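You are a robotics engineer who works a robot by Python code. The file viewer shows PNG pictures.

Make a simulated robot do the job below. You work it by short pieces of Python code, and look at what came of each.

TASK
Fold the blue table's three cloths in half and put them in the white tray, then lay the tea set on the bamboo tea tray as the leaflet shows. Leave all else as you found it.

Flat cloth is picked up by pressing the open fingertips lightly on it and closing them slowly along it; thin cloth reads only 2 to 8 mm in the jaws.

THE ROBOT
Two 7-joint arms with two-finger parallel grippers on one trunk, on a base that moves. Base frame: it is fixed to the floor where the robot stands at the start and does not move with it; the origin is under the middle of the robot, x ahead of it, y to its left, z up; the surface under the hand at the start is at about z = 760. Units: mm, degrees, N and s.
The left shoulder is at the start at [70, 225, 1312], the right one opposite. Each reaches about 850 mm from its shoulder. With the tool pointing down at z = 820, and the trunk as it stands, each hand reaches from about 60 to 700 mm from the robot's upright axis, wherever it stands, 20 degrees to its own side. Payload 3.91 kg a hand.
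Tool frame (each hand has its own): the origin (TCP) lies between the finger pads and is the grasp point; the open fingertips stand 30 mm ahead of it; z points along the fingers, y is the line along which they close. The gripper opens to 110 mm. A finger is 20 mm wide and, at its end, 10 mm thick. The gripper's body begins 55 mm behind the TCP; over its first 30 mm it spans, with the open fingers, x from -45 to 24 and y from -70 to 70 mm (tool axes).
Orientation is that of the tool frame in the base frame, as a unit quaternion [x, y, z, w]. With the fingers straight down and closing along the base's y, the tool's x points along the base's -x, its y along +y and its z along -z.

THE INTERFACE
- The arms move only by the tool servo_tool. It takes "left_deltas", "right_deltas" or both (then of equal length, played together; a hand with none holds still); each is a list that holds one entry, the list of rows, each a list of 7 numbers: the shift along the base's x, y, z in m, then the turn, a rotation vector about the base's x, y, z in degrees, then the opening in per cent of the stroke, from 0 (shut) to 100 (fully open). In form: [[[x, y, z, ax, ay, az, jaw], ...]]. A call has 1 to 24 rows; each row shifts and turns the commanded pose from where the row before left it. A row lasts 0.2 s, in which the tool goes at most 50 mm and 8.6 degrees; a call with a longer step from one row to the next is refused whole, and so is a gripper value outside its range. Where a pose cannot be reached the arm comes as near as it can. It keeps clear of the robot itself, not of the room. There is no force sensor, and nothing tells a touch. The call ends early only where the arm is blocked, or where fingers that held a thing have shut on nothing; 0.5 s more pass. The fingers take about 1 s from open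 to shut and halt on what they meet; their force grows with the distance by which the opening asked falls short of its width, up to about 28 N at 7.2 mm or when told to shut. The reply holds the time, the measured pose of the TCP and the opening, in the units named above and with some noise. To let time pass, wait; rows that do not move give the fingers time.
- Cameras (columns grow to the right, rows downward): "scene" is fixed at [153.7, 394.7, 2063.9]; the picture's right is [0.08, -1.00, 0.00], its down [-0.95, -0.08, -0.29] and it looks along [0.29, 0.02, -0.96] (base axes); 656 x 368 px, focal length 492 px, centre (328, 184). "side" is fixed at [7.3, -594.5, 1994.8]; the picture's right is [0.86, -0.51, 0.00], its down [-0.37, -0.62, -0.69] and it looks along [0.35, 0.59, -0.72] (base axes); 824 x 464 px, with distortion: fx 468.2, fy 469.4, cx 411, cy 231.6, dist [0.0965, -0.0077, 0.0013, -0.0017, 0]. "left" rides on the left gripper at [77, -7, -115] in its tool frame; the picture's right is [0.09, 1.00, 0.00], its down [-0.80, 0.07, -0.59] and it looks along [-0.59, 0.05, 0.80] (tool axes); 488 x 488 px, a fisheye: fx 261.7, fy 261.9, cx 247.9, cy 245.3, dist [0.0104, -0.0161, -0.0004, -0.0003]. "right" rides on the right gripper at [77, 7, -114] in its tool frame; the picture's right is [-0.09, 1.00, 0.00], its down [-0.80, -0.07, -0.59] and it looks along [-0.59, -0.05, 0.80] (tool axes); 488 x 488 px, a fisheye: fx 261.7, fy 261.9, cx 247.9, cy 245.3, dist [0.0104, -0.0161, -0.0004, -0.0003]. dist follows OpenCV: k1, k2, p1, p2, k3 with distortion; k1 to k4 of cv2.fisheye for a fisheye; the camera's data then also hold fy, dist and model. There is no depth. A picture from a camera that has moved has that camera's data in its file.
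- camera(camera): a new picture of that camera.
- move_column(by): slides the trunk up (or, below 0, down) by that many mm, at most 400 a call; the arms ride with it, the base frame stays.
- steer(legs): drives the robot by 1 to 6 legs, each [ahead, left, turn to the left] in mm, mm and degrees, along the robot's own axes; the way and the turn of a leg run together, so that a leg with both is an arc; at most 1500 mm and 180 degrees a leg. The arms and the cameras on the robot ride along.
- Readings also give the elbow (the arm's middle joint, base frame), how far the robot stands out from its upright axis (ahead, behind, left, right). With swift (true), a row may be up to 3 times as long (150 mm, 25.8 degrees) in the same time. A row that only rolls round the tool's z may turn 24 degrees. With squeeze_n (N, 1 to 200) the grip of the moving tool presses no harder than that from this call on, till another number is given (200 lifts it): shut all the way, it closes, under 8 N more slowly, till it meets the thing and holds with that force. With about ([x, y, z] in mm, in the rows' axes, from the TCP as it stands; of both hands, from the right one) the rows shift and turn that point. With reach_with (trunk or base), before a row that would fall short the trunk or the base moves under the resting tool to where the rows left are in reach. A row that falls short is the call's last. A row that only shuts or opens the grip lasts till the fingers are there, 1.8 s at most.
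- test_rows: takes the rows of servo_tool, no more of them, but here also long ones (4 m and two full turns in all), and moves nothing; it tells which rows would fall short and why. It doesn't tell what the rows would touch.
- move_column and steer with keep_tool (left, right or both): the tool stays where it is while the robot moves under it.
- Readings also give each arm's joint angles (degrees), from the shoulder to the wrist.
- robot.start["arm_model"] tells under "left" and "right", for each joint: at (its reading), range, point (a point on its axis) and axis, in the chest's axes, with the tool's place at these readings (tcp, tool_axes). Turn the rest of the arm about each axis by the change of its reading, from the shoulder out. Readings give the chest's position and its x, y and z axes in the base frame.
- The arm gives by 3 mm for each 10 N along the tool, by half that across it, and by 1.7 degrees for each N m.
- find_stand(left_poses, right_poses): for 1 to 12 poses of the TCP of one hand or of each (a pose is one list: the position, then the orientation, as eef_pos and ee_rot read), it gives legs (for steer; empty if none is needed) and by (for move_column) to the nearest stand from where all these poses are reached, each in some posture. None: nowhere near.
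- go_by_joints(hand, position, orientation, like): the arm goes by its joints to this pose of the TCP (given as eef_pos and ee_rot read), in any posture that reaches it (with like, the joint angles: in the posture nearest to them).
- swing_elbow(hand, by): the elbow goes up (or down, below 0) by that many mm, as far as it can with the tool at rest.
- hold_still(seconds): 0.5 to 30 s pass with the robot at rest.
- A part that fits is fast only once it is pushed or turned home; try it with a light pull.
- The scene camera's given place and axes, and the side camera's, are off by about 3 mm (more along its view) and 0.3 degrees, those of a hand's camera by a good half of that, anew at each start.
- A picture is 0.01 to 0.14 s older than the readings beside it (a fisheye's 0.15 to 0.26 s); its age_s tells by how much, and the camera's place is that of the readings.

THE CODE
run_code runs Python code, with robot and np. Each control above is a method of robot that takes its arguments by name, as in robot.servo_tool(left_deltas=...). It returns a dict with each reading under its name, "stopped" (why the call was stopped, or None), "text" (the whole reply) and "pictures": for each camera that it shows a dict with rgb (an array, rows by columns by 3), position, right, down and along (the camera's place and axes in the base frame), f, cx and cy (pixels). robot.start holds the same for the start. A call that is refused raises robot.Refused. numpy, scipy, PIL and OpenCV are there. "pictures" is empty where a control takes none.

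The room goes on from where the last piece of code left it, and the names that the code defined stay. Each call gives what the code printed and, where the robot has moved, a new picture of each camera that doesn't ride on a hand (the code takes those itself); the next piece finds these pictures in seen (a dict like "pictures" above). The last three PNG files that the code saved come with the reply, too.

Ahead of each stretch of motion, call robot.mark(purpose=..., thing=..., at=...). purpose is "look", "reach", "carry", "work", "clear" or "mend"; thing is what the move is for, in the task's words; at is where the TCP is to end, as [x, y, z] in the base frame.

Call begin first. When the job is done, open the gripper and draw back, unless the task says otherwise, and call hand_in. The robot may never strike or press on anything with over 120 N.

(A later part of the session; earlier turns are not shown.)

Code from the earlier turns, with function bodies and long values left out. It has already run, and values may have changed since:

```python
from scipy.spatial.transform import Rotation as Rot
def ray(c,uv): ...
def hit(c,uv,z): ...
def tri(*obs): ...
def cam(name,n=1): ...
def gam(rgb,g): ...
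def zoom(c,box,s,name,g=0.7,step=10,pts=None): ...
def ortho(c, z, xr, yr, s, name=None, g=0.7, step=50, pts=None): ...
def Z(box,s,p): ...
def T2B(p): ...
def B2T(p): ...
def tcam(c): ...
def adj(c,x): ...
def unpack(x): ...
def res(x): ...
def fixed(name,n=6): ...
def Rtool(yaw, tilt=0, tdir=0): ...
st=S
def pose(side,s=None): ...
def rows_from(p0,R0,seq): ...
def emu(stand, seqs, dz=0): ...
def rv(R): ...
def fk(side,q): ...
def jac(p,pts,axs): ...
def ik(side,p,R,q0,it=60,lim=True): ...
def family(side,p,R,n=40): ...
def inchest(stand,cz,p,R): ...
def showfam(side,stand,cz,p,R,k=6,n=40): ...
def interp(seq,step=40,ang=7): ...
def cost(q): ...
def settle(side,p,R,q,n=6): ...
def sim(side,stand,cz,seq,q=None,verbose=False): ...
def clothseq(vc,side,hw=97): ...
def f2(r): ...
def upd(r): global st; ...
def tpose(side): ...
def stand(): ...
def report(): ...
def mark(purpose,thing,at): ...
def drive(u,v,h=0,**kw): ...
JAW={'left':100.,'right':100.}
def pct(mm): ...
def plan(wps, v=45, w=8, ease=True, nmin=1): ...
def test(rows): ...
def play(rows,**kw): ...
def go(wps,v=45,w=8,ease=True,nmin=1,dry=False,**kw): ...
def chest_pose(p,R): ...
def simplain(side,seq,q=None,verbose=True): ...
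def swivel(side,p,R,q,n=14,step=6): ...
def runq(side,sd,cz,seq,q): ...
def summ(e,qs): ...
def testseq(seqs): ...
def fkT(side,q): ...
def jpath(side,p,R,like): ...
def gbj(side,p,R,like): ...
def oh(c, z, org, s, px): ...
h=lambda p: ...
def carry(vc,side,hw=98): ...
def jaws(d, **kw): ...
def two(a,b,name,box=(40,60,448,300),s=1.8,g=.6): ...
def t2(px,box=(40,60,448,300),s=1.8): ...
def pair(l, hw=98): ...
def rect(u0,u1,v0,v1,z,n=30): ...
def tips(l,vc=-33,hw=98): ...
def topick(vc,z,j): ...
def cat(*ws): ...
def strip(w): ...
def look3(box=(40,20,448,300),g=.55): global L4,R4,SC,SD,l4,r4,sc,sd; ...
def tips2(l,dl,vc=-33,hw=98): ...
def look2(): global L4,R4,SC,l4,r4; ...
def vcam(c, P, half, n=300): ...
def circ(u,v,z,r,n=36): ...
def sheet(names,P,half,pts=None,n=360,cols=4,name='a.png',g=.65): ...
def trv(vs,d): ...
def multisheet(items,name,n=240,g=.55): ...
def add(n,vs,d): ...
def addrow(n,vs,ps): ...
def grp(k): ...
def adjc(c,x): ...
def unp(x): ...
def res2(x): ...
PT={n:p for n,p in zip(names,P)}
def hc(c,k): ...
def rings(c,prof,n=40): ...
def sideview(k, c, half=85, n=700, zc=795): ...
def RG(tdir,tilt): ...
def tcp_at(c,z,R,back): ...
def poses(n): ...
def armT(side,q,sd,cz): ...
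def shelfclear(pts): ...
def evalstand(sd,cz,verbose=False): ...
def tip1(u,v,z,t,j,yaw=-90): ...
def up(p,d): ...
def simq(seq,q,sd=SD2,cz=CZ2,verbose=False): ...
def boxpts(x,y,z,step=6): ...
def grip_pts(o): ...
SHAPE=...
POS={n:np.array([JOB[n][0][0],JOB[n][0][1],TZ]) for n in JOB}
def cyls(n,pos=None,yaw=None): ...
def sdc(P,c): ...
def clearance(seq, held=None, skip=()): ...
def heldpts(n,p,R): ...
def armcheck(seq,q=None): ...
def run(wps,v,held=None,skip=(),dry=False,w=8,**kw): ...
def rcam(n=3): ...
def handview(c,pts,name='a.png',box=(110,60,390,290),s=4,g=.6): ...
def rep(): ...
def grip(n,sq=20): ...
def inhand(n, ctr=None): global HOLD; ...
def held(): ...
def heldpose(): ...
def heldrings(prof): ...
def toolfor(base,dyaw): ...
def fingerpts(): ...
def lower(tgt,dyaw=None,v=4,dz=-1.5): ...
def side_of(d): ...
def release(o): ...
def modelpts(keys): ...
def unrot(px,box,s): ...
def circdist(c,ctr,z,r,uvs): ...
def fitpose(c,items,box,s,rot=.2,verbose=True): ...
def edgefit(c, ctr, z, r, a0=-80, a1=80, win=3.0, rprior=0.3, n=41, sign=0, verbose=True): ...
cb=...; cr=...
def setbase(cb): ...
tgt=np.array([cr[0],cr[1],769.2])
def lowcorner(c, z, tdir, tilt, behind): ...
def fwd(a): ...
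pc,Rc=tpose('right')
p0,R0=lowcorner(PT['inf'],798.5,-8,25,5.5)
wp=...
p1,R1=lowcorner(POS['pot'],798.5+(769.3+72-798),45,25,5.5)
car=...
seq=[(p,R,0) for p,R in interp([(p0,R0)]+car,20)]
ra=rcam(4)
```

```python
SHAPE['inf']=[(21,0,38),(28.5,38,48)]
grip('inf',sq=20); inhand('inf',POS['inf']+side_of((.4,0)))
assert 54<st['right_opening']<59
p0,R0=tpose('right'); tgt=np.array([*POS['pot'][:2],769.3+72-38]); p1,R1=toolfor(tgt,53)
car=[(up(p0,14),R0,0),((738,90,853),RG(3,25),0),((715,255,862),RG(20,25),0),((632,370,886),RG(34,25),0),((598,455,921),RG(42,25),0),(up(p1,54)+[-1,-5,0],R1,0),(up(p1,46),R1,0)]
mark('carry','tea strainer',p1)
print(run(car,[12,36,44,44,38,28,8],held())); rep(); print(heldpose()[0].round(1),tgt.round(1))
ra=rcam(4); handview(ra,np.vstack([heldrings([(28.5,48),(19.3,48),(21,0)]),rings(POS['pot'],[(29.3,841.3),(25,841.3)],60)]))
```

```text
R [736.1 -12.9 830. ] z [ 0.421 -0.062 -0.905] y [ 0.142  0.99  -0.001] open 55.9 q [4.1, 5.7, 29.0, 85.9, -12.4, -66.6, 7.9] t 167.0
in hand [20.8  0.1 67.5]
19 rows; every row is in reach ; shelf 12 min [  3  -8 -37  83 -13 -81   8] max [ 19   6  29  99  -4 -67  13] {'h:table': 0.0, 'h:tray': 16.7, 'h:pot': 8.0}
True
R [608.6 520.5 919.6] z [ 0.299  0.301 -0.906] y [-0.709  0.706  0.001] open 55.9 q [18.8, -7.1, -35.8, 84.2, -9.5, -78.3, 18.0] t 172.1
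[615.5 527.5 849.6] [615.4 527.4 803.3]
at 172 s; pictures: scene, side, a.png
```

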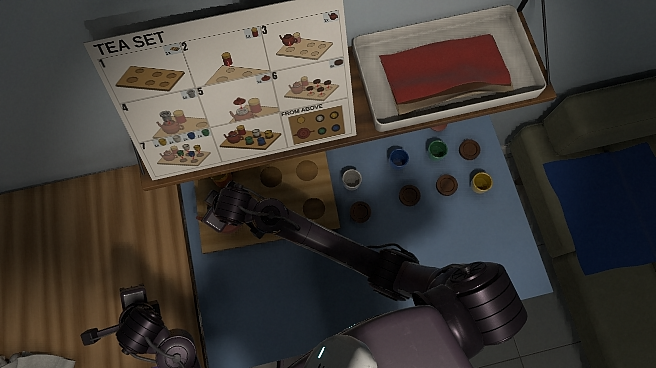

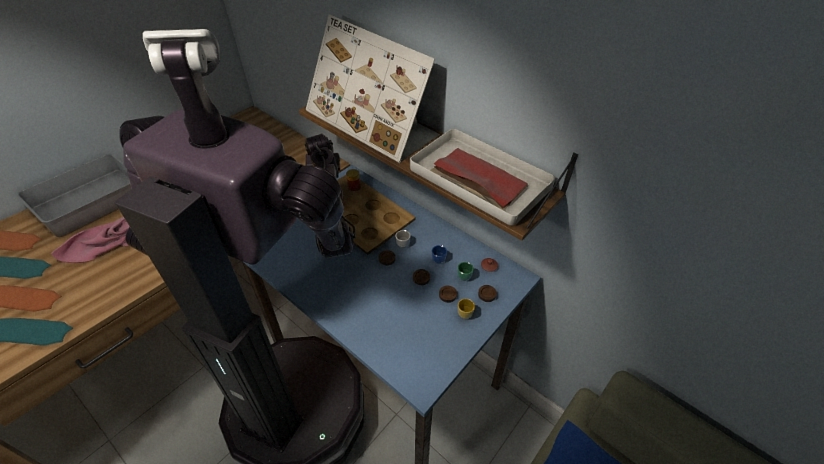

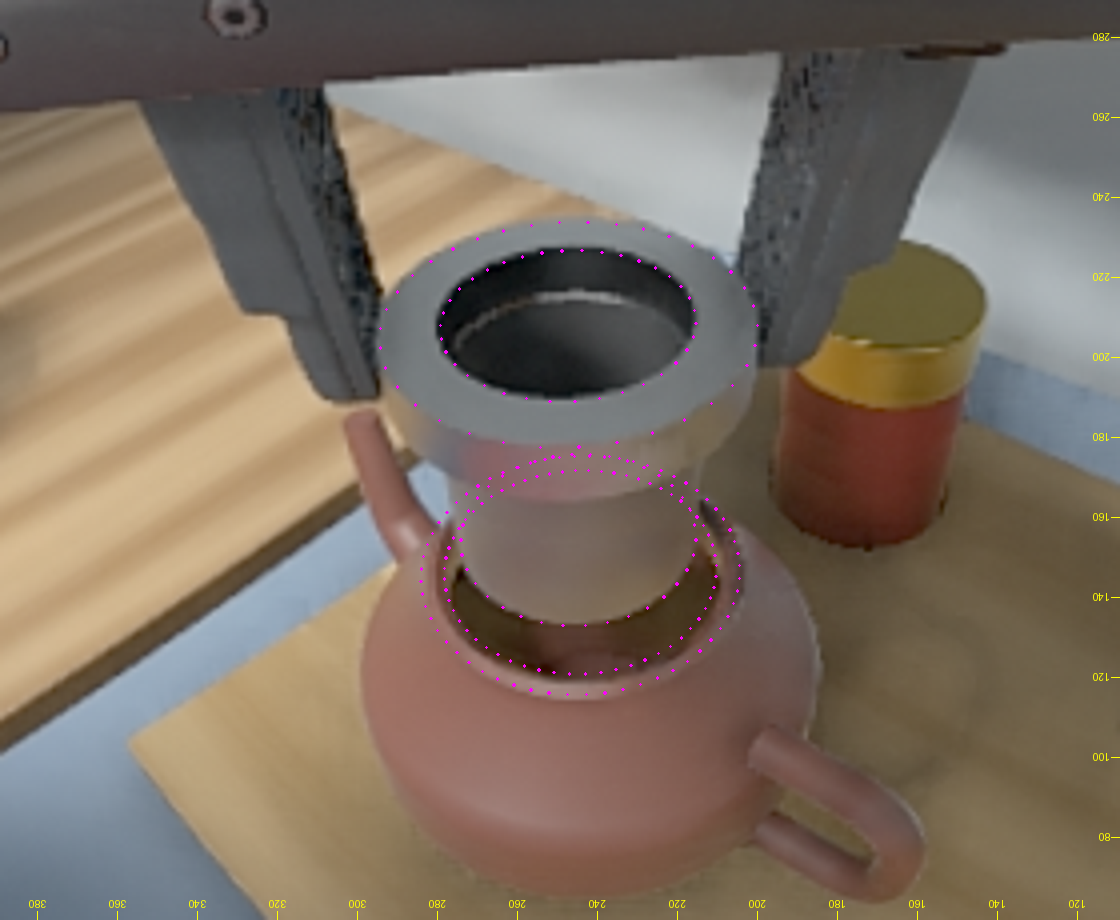

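```python
b,Ro=heldpose()
cm,rm=edgefit(ra,POS['pot'],841,25,-75,75,sign=1,rprior=1.5)
cb,rb_=edgefit(ra,b,b[2],21,-65,65,sign=-1,rprior=1.5)
print(cm.round(1),cb.round(1))
cm2=(cm+np.array([*POS['pot'][:2],841]))/2 if np.linalg.norm(cm[:2]-POS['pot'][:2])>2.5 else cm
setbase(cb); tgt=np.array([cm2[0],cm2[1],803.0])
lower(tgt,dz=-1.5,v=9)
ra=rcam(3); handview(ra,np.vstack([heldrings([(28.5,48),(28.5,38)]),rings(tgt,[(29.3,841)],60)]))
```

```text
fit (ahead,right) -1.1 0.3  r 25.5  rms 0.30  used 41
fit (ahead,right) 0.9 -0.2  r 21.5  rms 0.05  used 41
[614.8 526.4 841. ] [616.  528.3 849.6]
R [607.3 518.8 874.8] z [ 0.3    0.307 -0.903] y [-0.707  0.707  0.005] open 55.9 q [18.7, -4.9, -38.1, 78.9, -10.8, -71.0, 21.4] t 173.8
base [614.6 527.1 804.8] aim [614.8 526.4 803. ] dz -1.5 up [ 0.002 -0.008  1.   ]
at 174 s; pictures: scene, side, a.png
```

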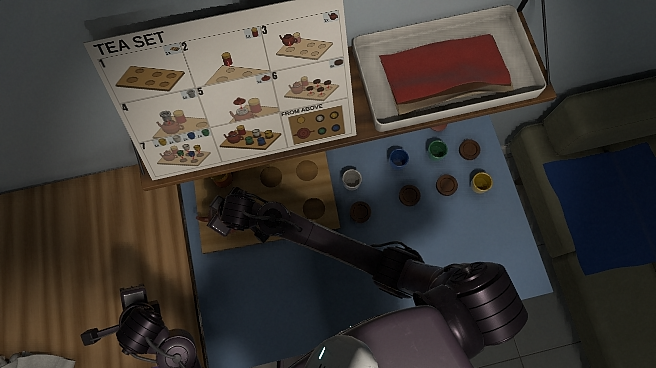

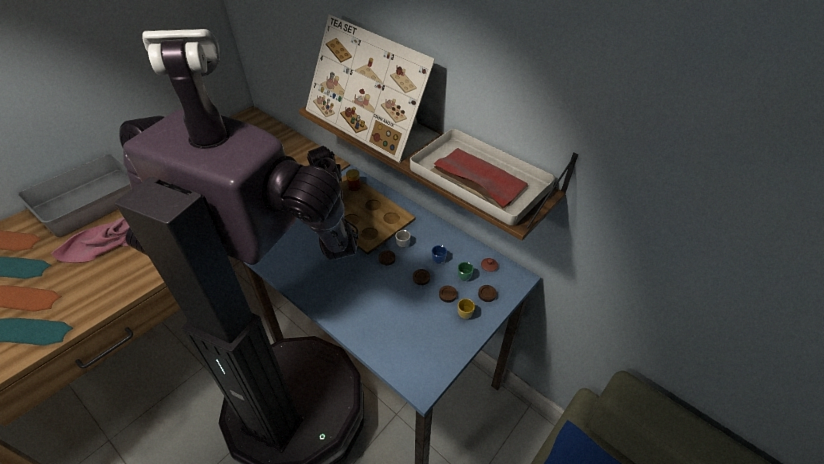

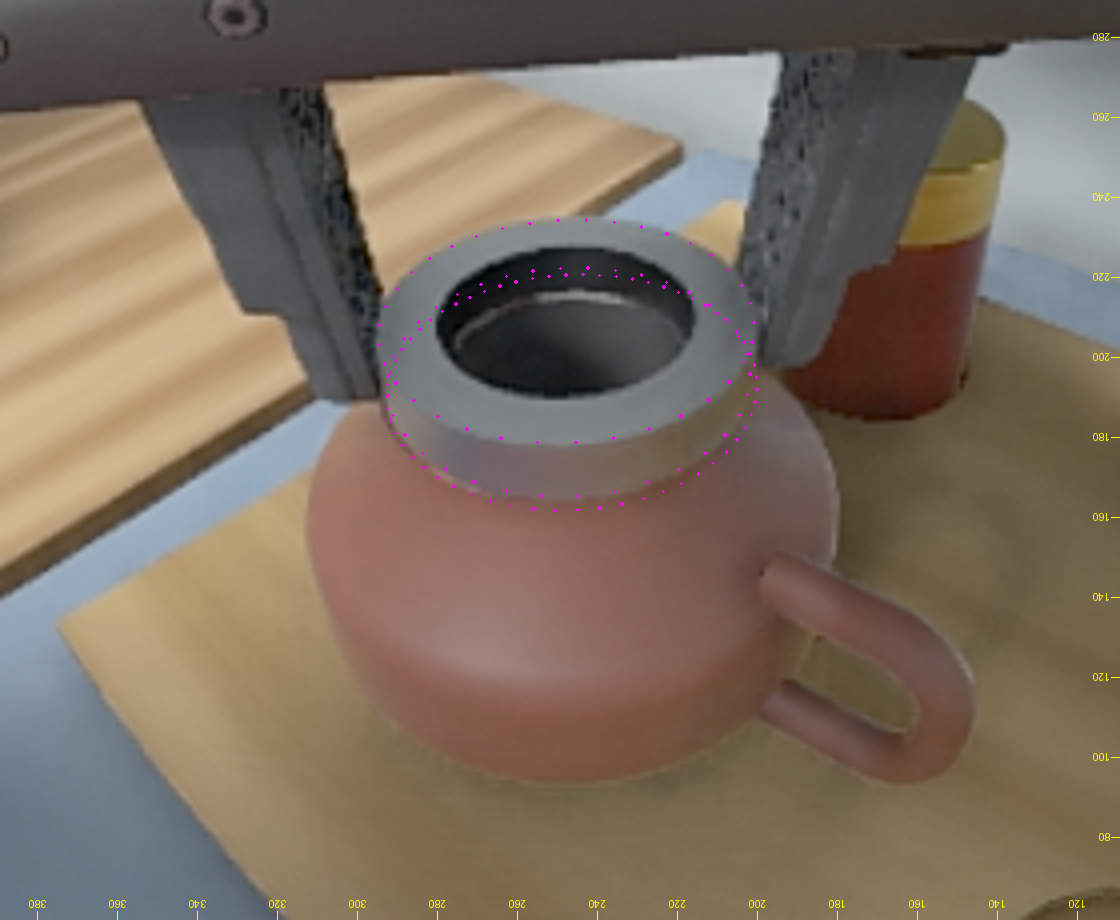

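```python
POS['inf']=np.array([614.6,527.1,804.6]); SHAPE['pot'][-1]=(30,60,73)
SHAPE['lid']=[(17.5,0,5.5),(28.5,5.5,9.5),(21,9.5,12),(14,12,14.5),(8,14.5,28.5)]
pc,Rc=tpose('right')
p0,R0=lowcorner(PT['knob'],777,-18,25,4.5)
wp=[(pc-fwd(45)*10+[0,0,22],Rc,72),((585,440,898),RG(40,25),66),((610,250,885),RG(18,25),50),((690,0,858),RG(-8,25),34),(p0-fwd(-18)*12+[0,0,24],R0,32),(p0,R0,32)]
mark('clear','tea strainer',wp[0][0]); release(72)
mark('reach','teapot lid',p0)
print(run(wp,[16,35,45,45,36,11])); rep(); print(p0.round(1))
ra=rcam(4); handview(ra,np.vstack([rings(PT['knob'],[(8,788),(8,775.5),(28.5,768),(17.5,760)]),fingerpts()]),box=(150,90,350,260),s=5.5)
```

```text
21 rows; every row is in reach ; shelf 22 min [-14  -5 -38  72 -20 -79  15] max [ 19  14  35 114 -10 -61  24] {'g:table': 17.0, 'g:pot': 6.7, 'g:inf': 6.9, 'g:green': 18.8, 'g:lid': 3.6}
True
R [752.1 -99.4 805.6] z [ 0.401 -0.132 -0.907] y [ 0.308  0.952 -0.002] open 31.7 q [8.5, 13.9, 33.1, 71.9, -13.2, -60.6, 13.4] t 180.1
[751.6 -99.3 808.4]
at 180 s; pictures: scene, side, a.png
```

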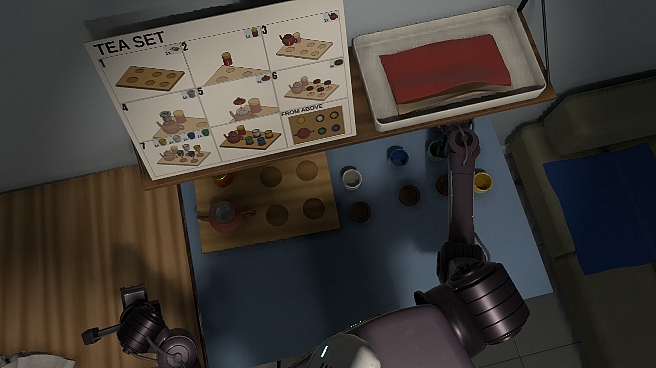

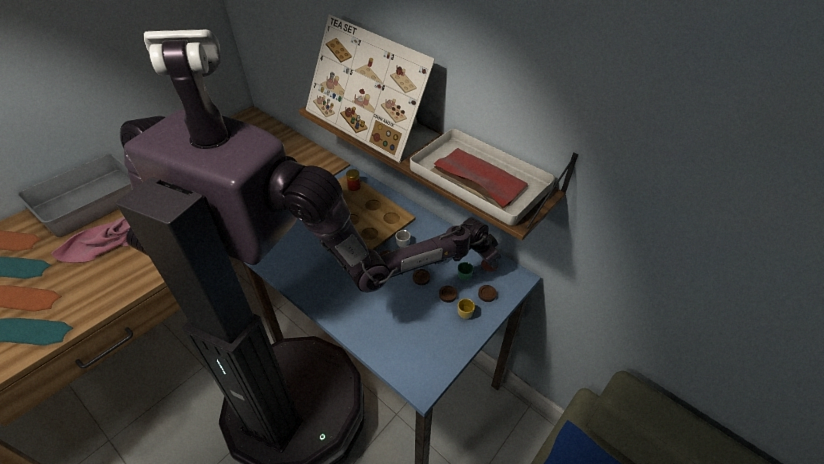

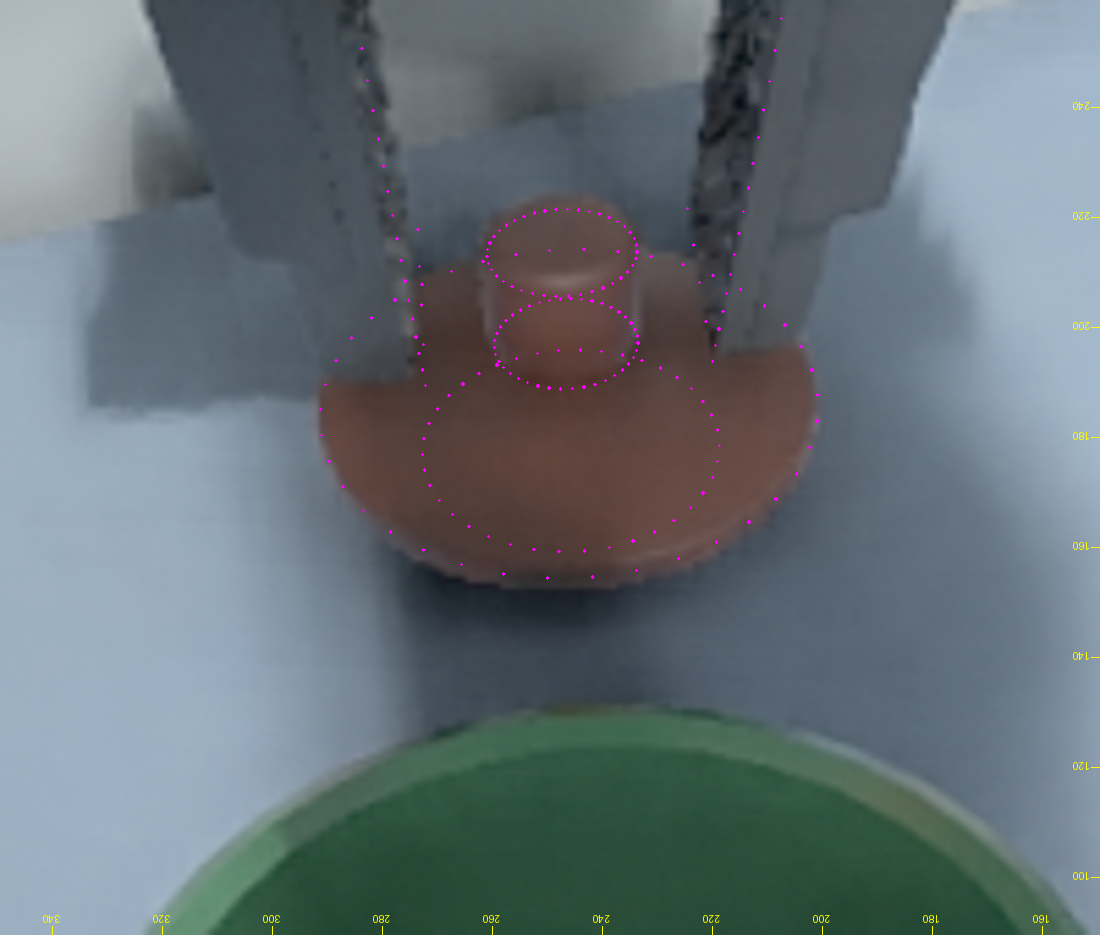

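```python
CMD=list(pose('right'))
def acc(rows):
    for r in rows:
        CMD[0]=CMD[0]+np.array(r[:3])*1000; CMD[1]=Rot.from_rotvec(r[3:6],degrees=True).as_matrix()@CMD[1]
_play=play
def play(rows,**kw):
    ok=_play(rows,**kw)
    if 'right' in rows:
        if ok: acc(rows['right'])
        else: CMD[:]=list(pose('right'))
    return ok
def run(wps,v,held=None,skip=(),dry=False,w=8,**kw):
    # long moves are planned from the commanded pose, so that a light press is not carried along
    global st
    keep=st; st={**st,'right_eef_pos':list(CMD[0]),'right_ee_rot':list(Rot.from_matrix(CMD[1]).as_quat())}
    try: rows,seqs=plan({'right':wps},v,w)
    finally: st=keep
    seq=[tpose('right')+(JAW['right'],)]+seqs['right']
    tx=test(rows); print(len(seq)-1,'rows;',tx,';',armcheck(seq)[0],clearance(seq,held,skip))
    if dry or 'fall short' in tx: return False
    return play(rows,**kw)
play({'right':[[0,0,.0036,0,0,0,pct(32)]]}); rep()
grip('lid',sq=20); inhand('lid',POS['lid']+side_of((.3,0)))
ra=rcam(4); handview(ra,heldrings([(8.4,29),(8.4,16.5),(28.5,9),(28.5,6)]),box=(150,90,350,260),s=5.5)
```

```text
R [752.  -99.2 809. ] z [ 0.401 -0.132 -0.907] y [ 0.309  0.951 -0.002] open 31.7 q [8.4, 13.8, 33.3, 72.5, -13.5, -61.3, 13.5] t 180.8
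R [751.9 -99.4 808.8] z [ 0.398 -0.133 -0.908] y [ 0.31   0.951 -0.004] open 15.6 q [8.5, 13.8, 33.3, 72.4, -13.5, -61.5, 13.5] t 181.7
in hand [13.1  0.1 47.7]
at 182 s; pictures: scene, side, a.png
```

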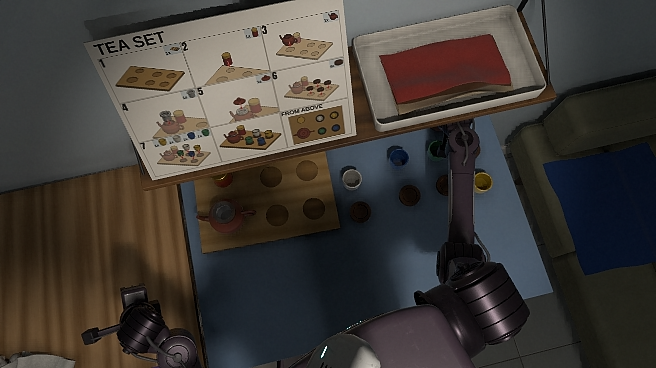

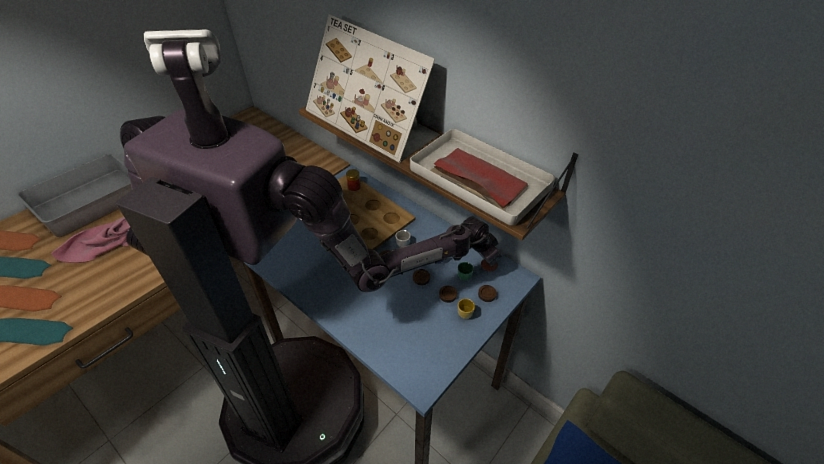

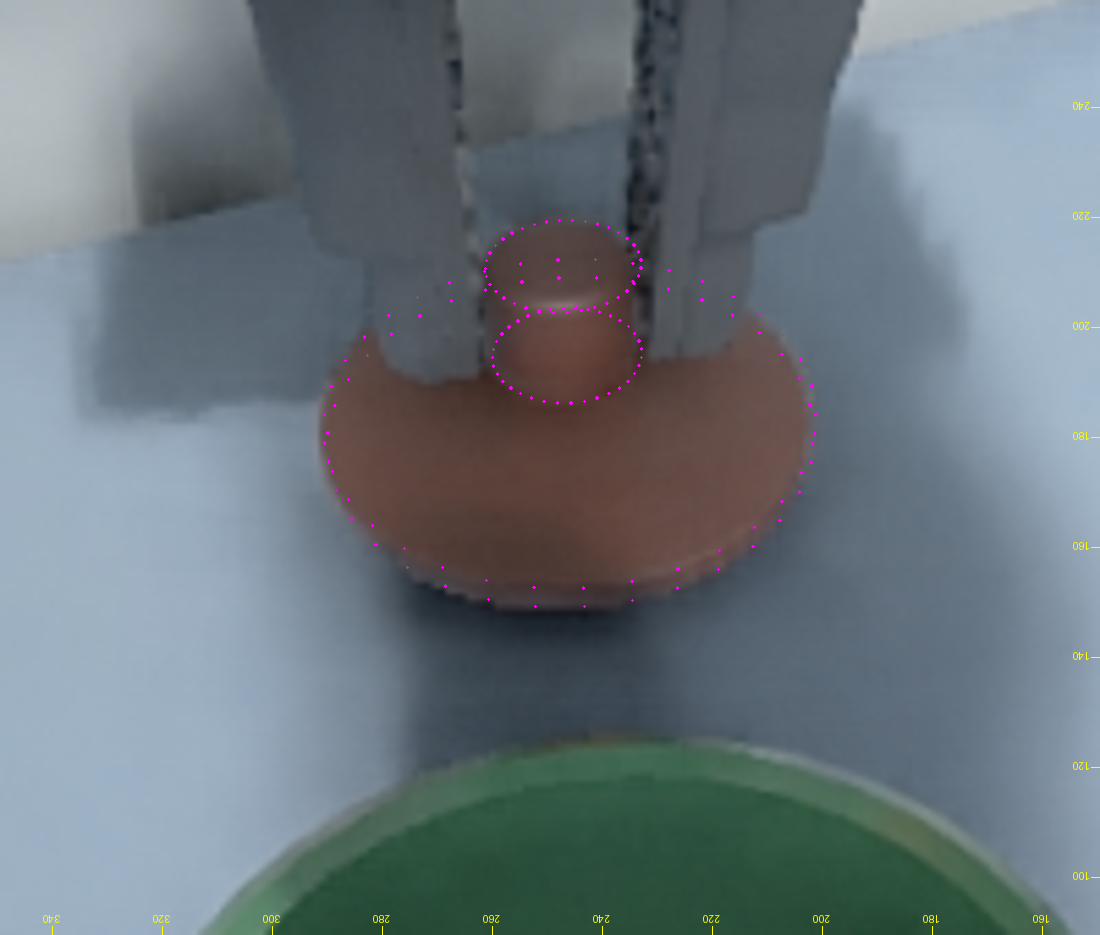

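```python
HOLD['base']=HOLD['base']+[0,.4,0]
p0,R0=tpose('right'); tgt=np.array([*POS['inf'][:2],846.6]); p1,R1=toolfor(tgt,63)
car=[(up(p0,14),R0,0),((745,0,840),RG(-6,25),0),((735,120,850),RG(6,25),0),((712,258,860),RG(20,25),0),((632,370,882),RG(34,25),0),((598,455,912),RG(42,25),0),(up(p1,27)+[-1,-5,0],R1,0),(up(p1,19),R1,0)]
mark('carry','teapot lid',p1)
print(run(car,[12,36,44,44,44,38,28,8],held())); rep(); print(heldpose()[0].round(1),tgt.round(1))
ra=rcam(4); handview(ra,np.vstack([heldrings([(28.5,6)]),rings(POS['inf'],[(28.5,852.6),(19.3,852.6)],60)]),box=(150,90,350,260),s=5.5)
```

```text
21 rows; every row is in reach ; shelf 15 min [  4  -8 -37  72 -17 -80  13] max [ 20  14  33  98  -7 -61  17] {'g:table': 17.3, 'h:table': 0.0, 'h:inf': 13.0}
True
R [608.5 521.3 914.5] z [ 0.298  0.286 -0.911] y [-0.703  0.711 -0.007] open 15.6 q [19.1, -7.3, -36.7, 83.1, -6.8, -78.4, 16.4] t 187.1
[613.9 526.9 865.6] [614.6 527.1 846.6]
at 187 s; pictures: scene, side, a.png
```

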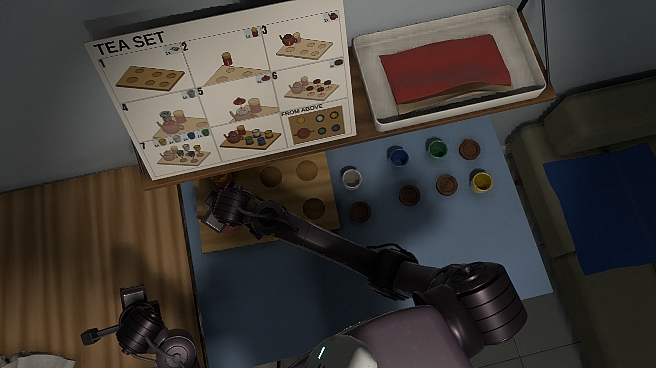

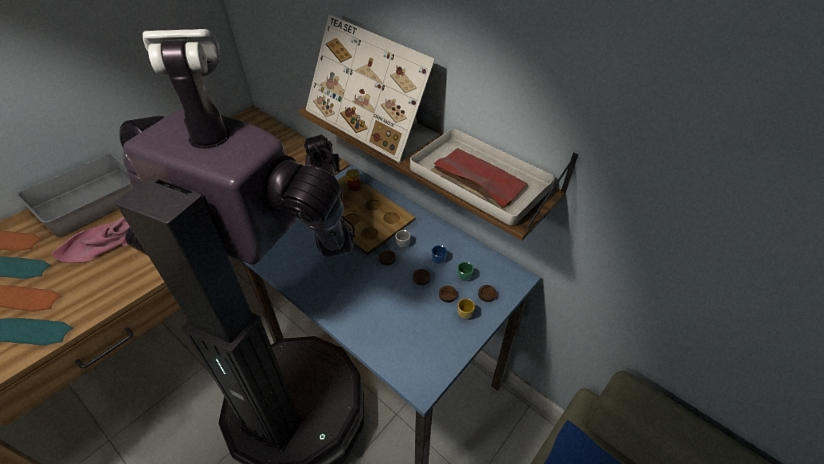

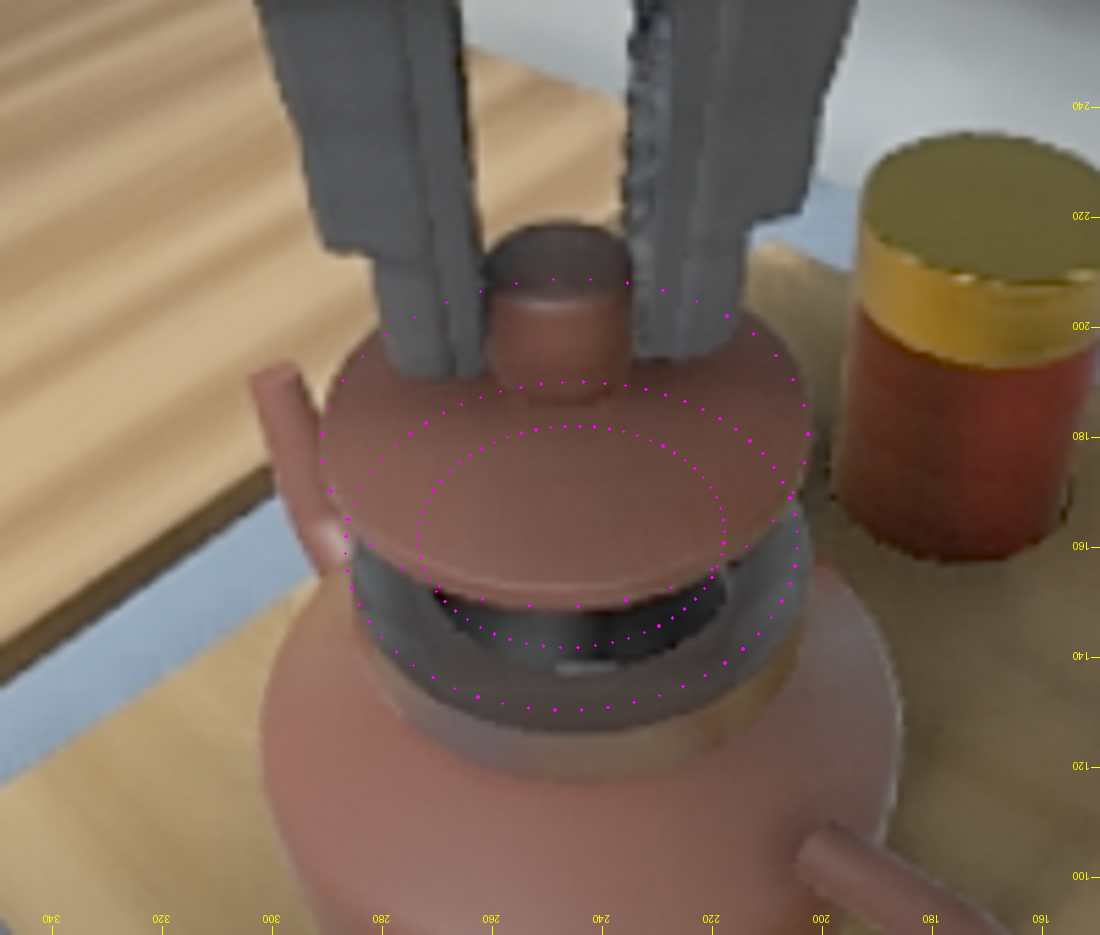

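```python
print(SHAPE)
ra=rcam(3)
b,Ro=heldpose()
c1,r1=edgefit(ra,POS['inf'],852.6,28.5,-75,75,win=5,rprior=1.5)
c2,r2=edgefit(ra,POS['inf'],852.6,19.3,-75,75,win=4,rprior=1.5)
print(c1,r1,c2,r2,b)
handview(ra,np.vstack([rings(c1,[(r1,852.6)]),rings(c2,[(r2,852.6)])]),'a.png',box=(150,90,350,260),s=5.5)
handview(ra,None,'b.png',box=(150,90,350,260),s=5.5)
```

```text
{'caddy': [(25, 0, 73)], 'pot': [(34, 0, 12), (42, 12, 22), (46.5, 22, 50), (40, 50, 60), (30, 60, 73)], 'inf': [(21, 0, 38), (28.5, 38, 48)], 'lid': [(17.5, 0, 5.5), (28.5, 5.5, 9.5), (21, 9.5, 12), (14, 12, 14.5), (8, 14.5, 28.5)], 's1': [(28, 0, 12)], 's2': [(28, 0, 12)], 's3': [(28, 0, 12)], 's4': [(28, 0, 12)], 'green': [(17, 0, 7), (26, 7, 46)], 'blue': [(17, 0, 7), (26, 7, 46)], 'white': [(17, 0, 7), (26, 7, 46)], 'yellow': [(17, 0, 7), (26, 7, 46)]}
fit (ahead,right) -3.5 0.8  r 28.5  rms 0.19  used 32
fit (ahead,right) -4.8 0.2  r 16.7  rms 2.02  used 30
[612.71711284 524.09192156 852.6       ] 28.51644672938443 [611.28332192 523.56210141 852.6       ] 16.663756825560917 [613.86772827 526.85311367 865.63415514]
at 187 s; pictures: a.png, b.png
```

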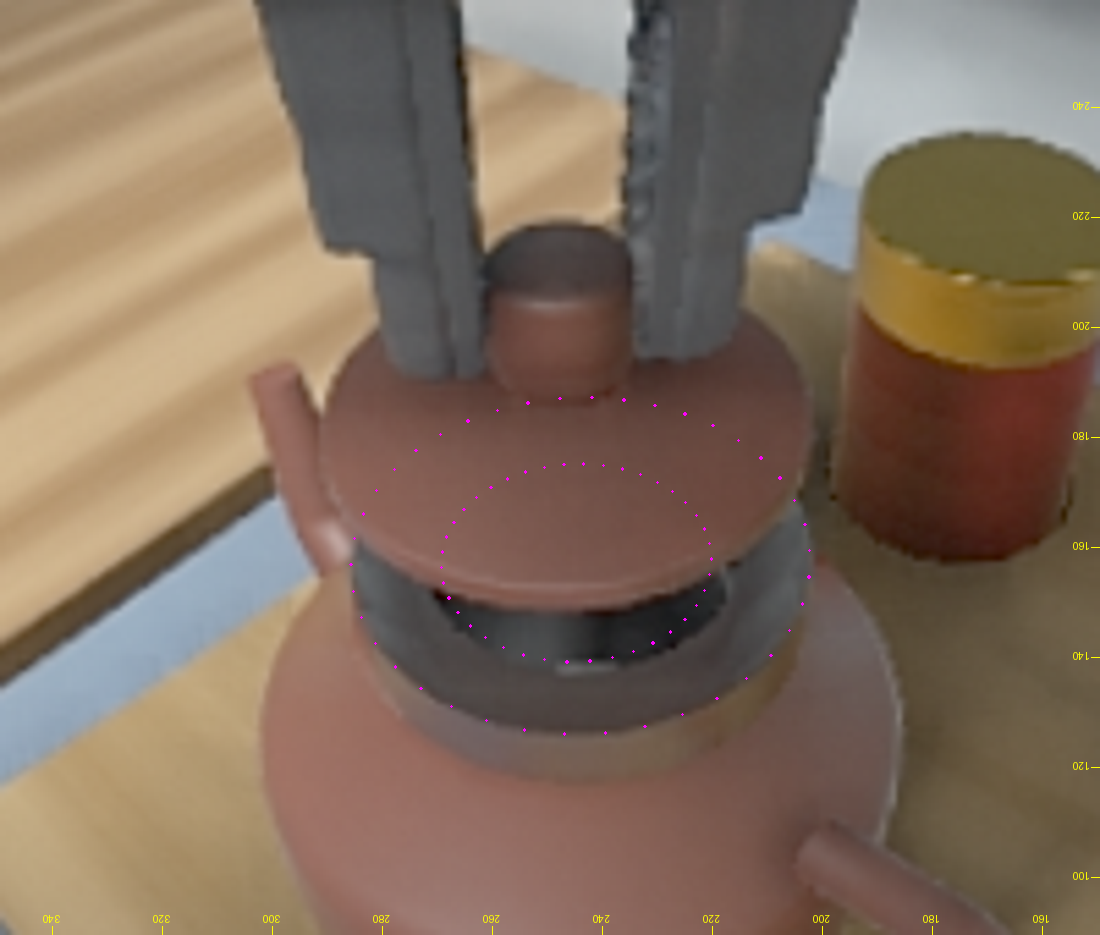

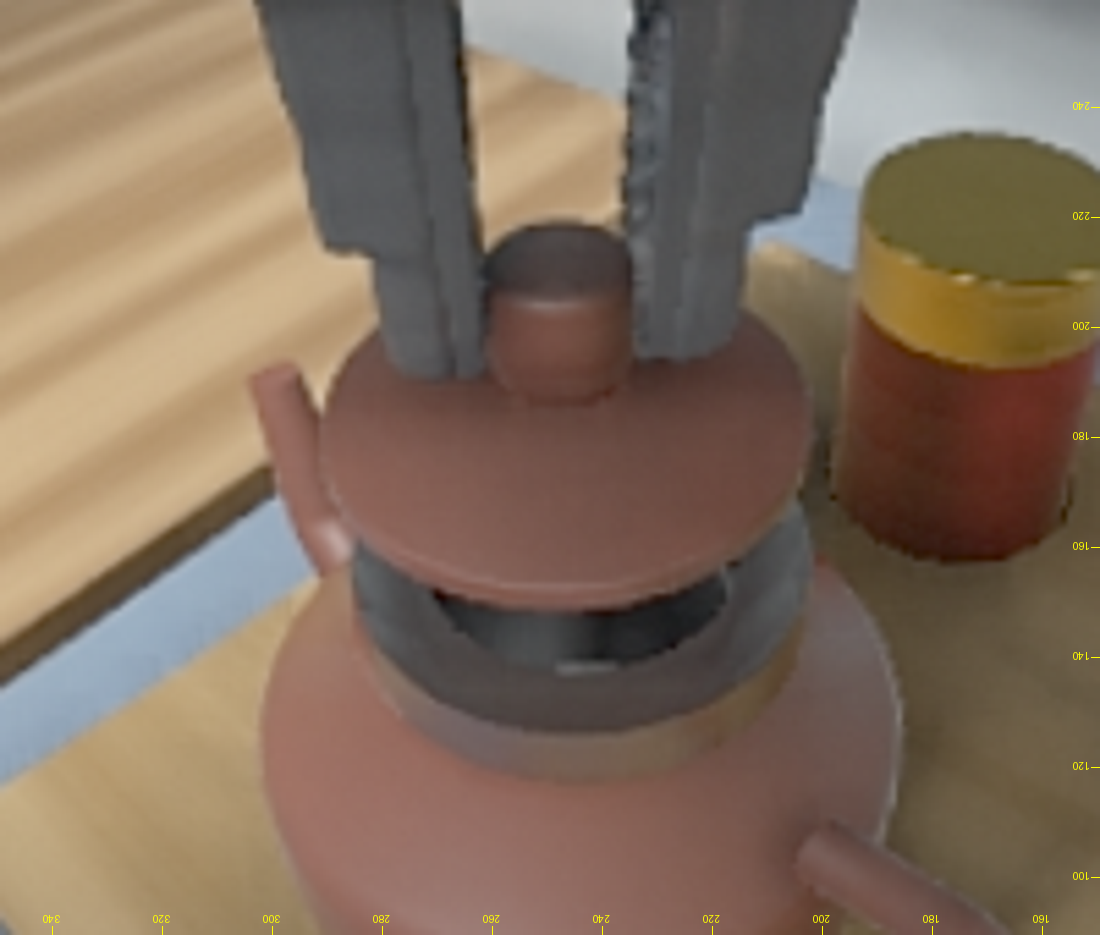

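```python
print('cam',ra['position'].round(1))
for z in (849,850.8,852.6):
    print(z,end=' '); edgefit(ra,POS['inf']+side_of((-2,0.8)),z,28.5,-75,75,win=4,rprior=3)
for z in (849,850.8,852.6):
    print('inner',z,end=' '); edgefit(ra,POS['inf']+side_of((-3.5+(852.6-z)*.9,0.8)),z,19.3,-60,60,win=2,rprior=1,sign=1)
for z in (839,840.8,842.6):
    print('lower rim',z,end=' '); edgefit(ra,POS['inf']+side_of((-3.5+(842.6-z)*.9,0.8)),z,28.5,-60,60,win=2,rprior=1)
for dz in (5.5,9.5):
    print('lid',dz,end=' '); edgefit(ra,b,b[2]+dz,28.5,-60,60,win=2,rprior=1)
print('lid far',end=' '); edgefit(ra,b,b[2]+9.5,28.5,[-130,70],[-70,130],win=2,rprior=2)
handview(ra,heldrings([(28.5,5.5),(28.5,9.5),(8,28.5),(17.5,0)]),'a.png',box=(180,110,320,240),s=8)
```

```text
cam [519.9 443.9 987. ]
849 fit (ahead,right) 3.0 0.9  r 30.6  rms 0.19  used 39
850.8 fit (ahead,right) 0.9 0.5  r 29.7  rms 0.11  used 38
852.6 fit (ahead,right) -1.2 0.2  r 28.9  rms 0.12  used 37
inner 849 fit (ahead,right) 1.7 0.7  r 21.1  rms 0.43  used 33
inner 850.8 fit (ahead,right) 1.7 0.6  r 20.8  rms 0.42  used 33
inner 852.6 fit (ahead,right) 1.6 0.4  r 20.5  rms 0.40  used 33
lower rim 839 fit (ahead,right) -1.4 0.5  r 28.6  rms 0.15  used 34
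lower rim 840.8 fit (ahead,right) -1.3 0.4  r 28.3  rms 0.14  used 40
lower rim 842.6 fit (ahead,right) -1.1 0.3  r 28.0  rms 0.15  used 41
lid 5.5 fit (ahead,right) 0.9 -0.1  r 29.3  rms 0.15  used 40
lid 9.5 fit (ahead,right) 0.9 0.2  r 30.2  rms 1.03  used 15
lid far fit (ahead,right) -1.5 0.1  r 28.5  rms 0.25  used 41
at 187 s; pictures: a.png
```

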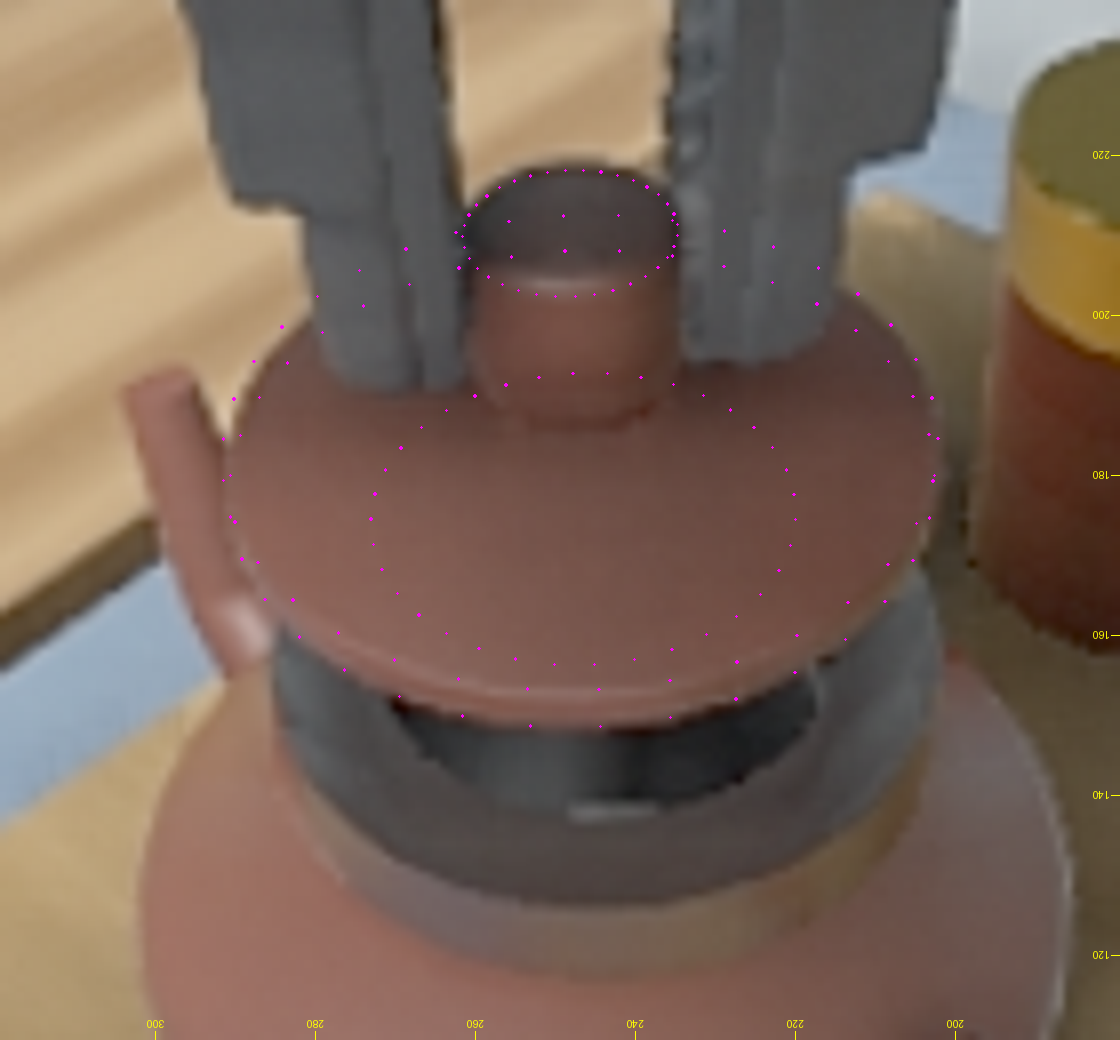

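```python
tgt=np.array([614.6,527.1,846.6])+side_of((-2.0,0.9)); print(tgt)
mark('carry','teapot lid',toolfor(tgt,0)[0] if False else tpose('right')[0]+(tgt-heldpose()[0]))
lower(tgt,dz=-1.5)
ra=rcam(3)
handview(ra,heldrings([(28.5,5.5),(28.5,9.5),(8,28.5)]),'a.png',box=(180,110,320,240),s=8)
```

```text
[613.80967003 525.05418023 846.6       ]
R [608.4 519.3 895.3] z [ 0.307  0.293 -0.905] y [-0.702  0.712 -0.008] open 15.6 q [18.4, -6.1, -37.8, 81.5, -6.2, -74.8, 16.7] t 188.8
base [614.3 525.3 846.5] aim [613.8 525.1 846.6] dz -1.5 up [-0.007 -0.001  1.   ]
at 189 s; pictures: scene, side, a.png
```

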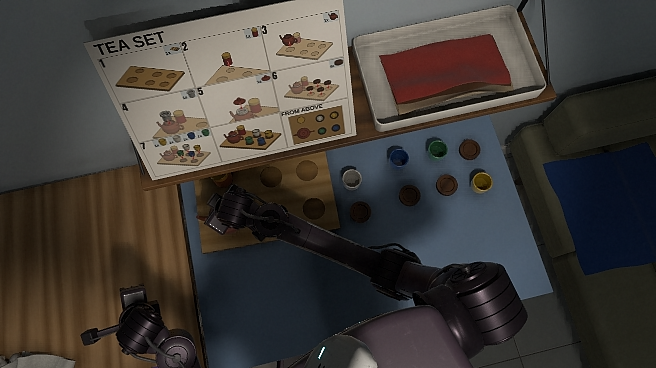

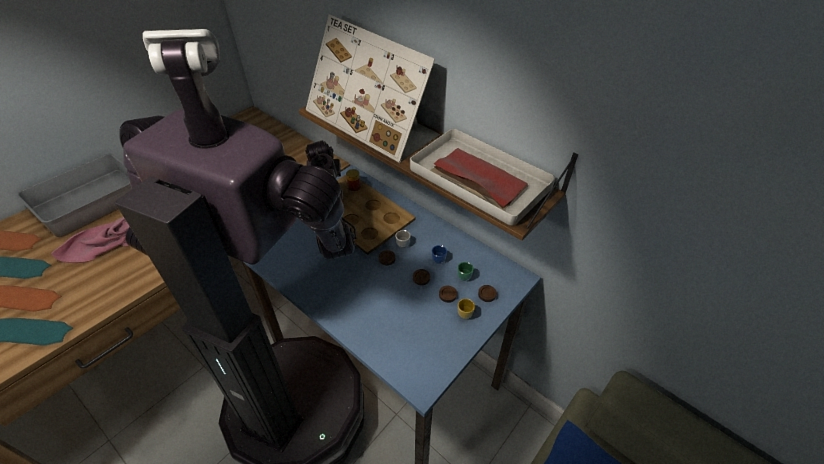

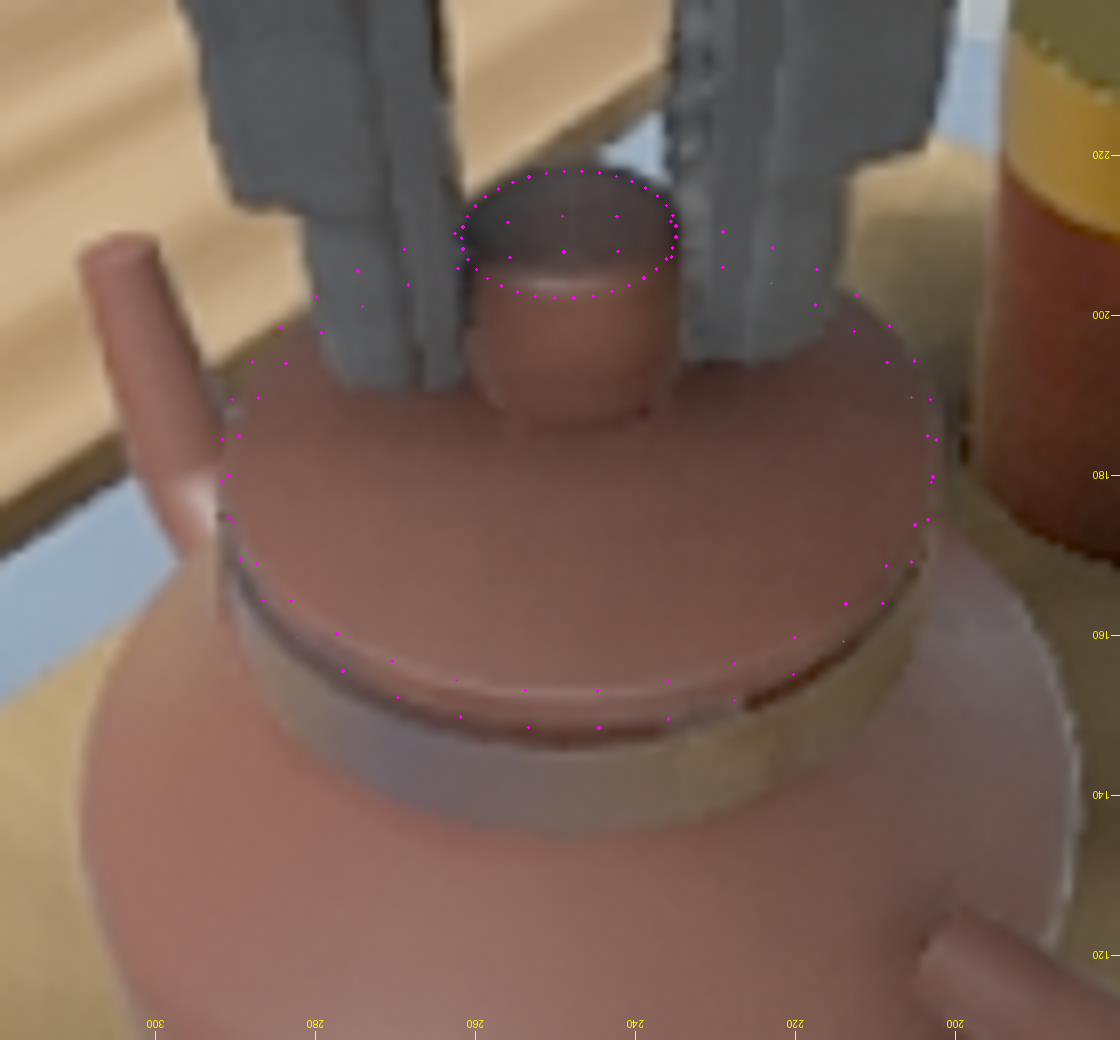

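```python
POS['lid']=heldpose()[0].copy()
p,R=tpose('right')
p0,R0,p1,R1=poses('s4'); print(p0.round(1),p1.round(1))
Rm=RG(10,18)
wps=[(up(p,22),R,32),(np.array([575,440,935.]),RG(38,24),45),(np.array([590,120,900.]),Rm,72),(up(p0,70)-fwd(-25)*8,R0,74),(up(p0,22),R0,74)]
print(fwd(-25))
run(wps,[22,45,50,48,25],dry=True,skip=('lid',))
print(testseq({'right':[(w[0],w[1]) for w in wps]+[(p0,R0)]}))
```

```text
[ 651.9 -162.   795.8] [699.7 390.8 805.3]
[ 0.90630779 -0.42261826  0.        ]
23 rows; every row is in reach ; shelf -6 min [-18 -12 -38  80  -7 -92 -12] max [ 19   8  50 123   0 -75  19] {'g:pot': 21.5, 'g:inf': 11.2, 'g:green': 19.0, 'g:s4': 17.8}
every row is in reach
at 189 s; pictures: scene, side
```

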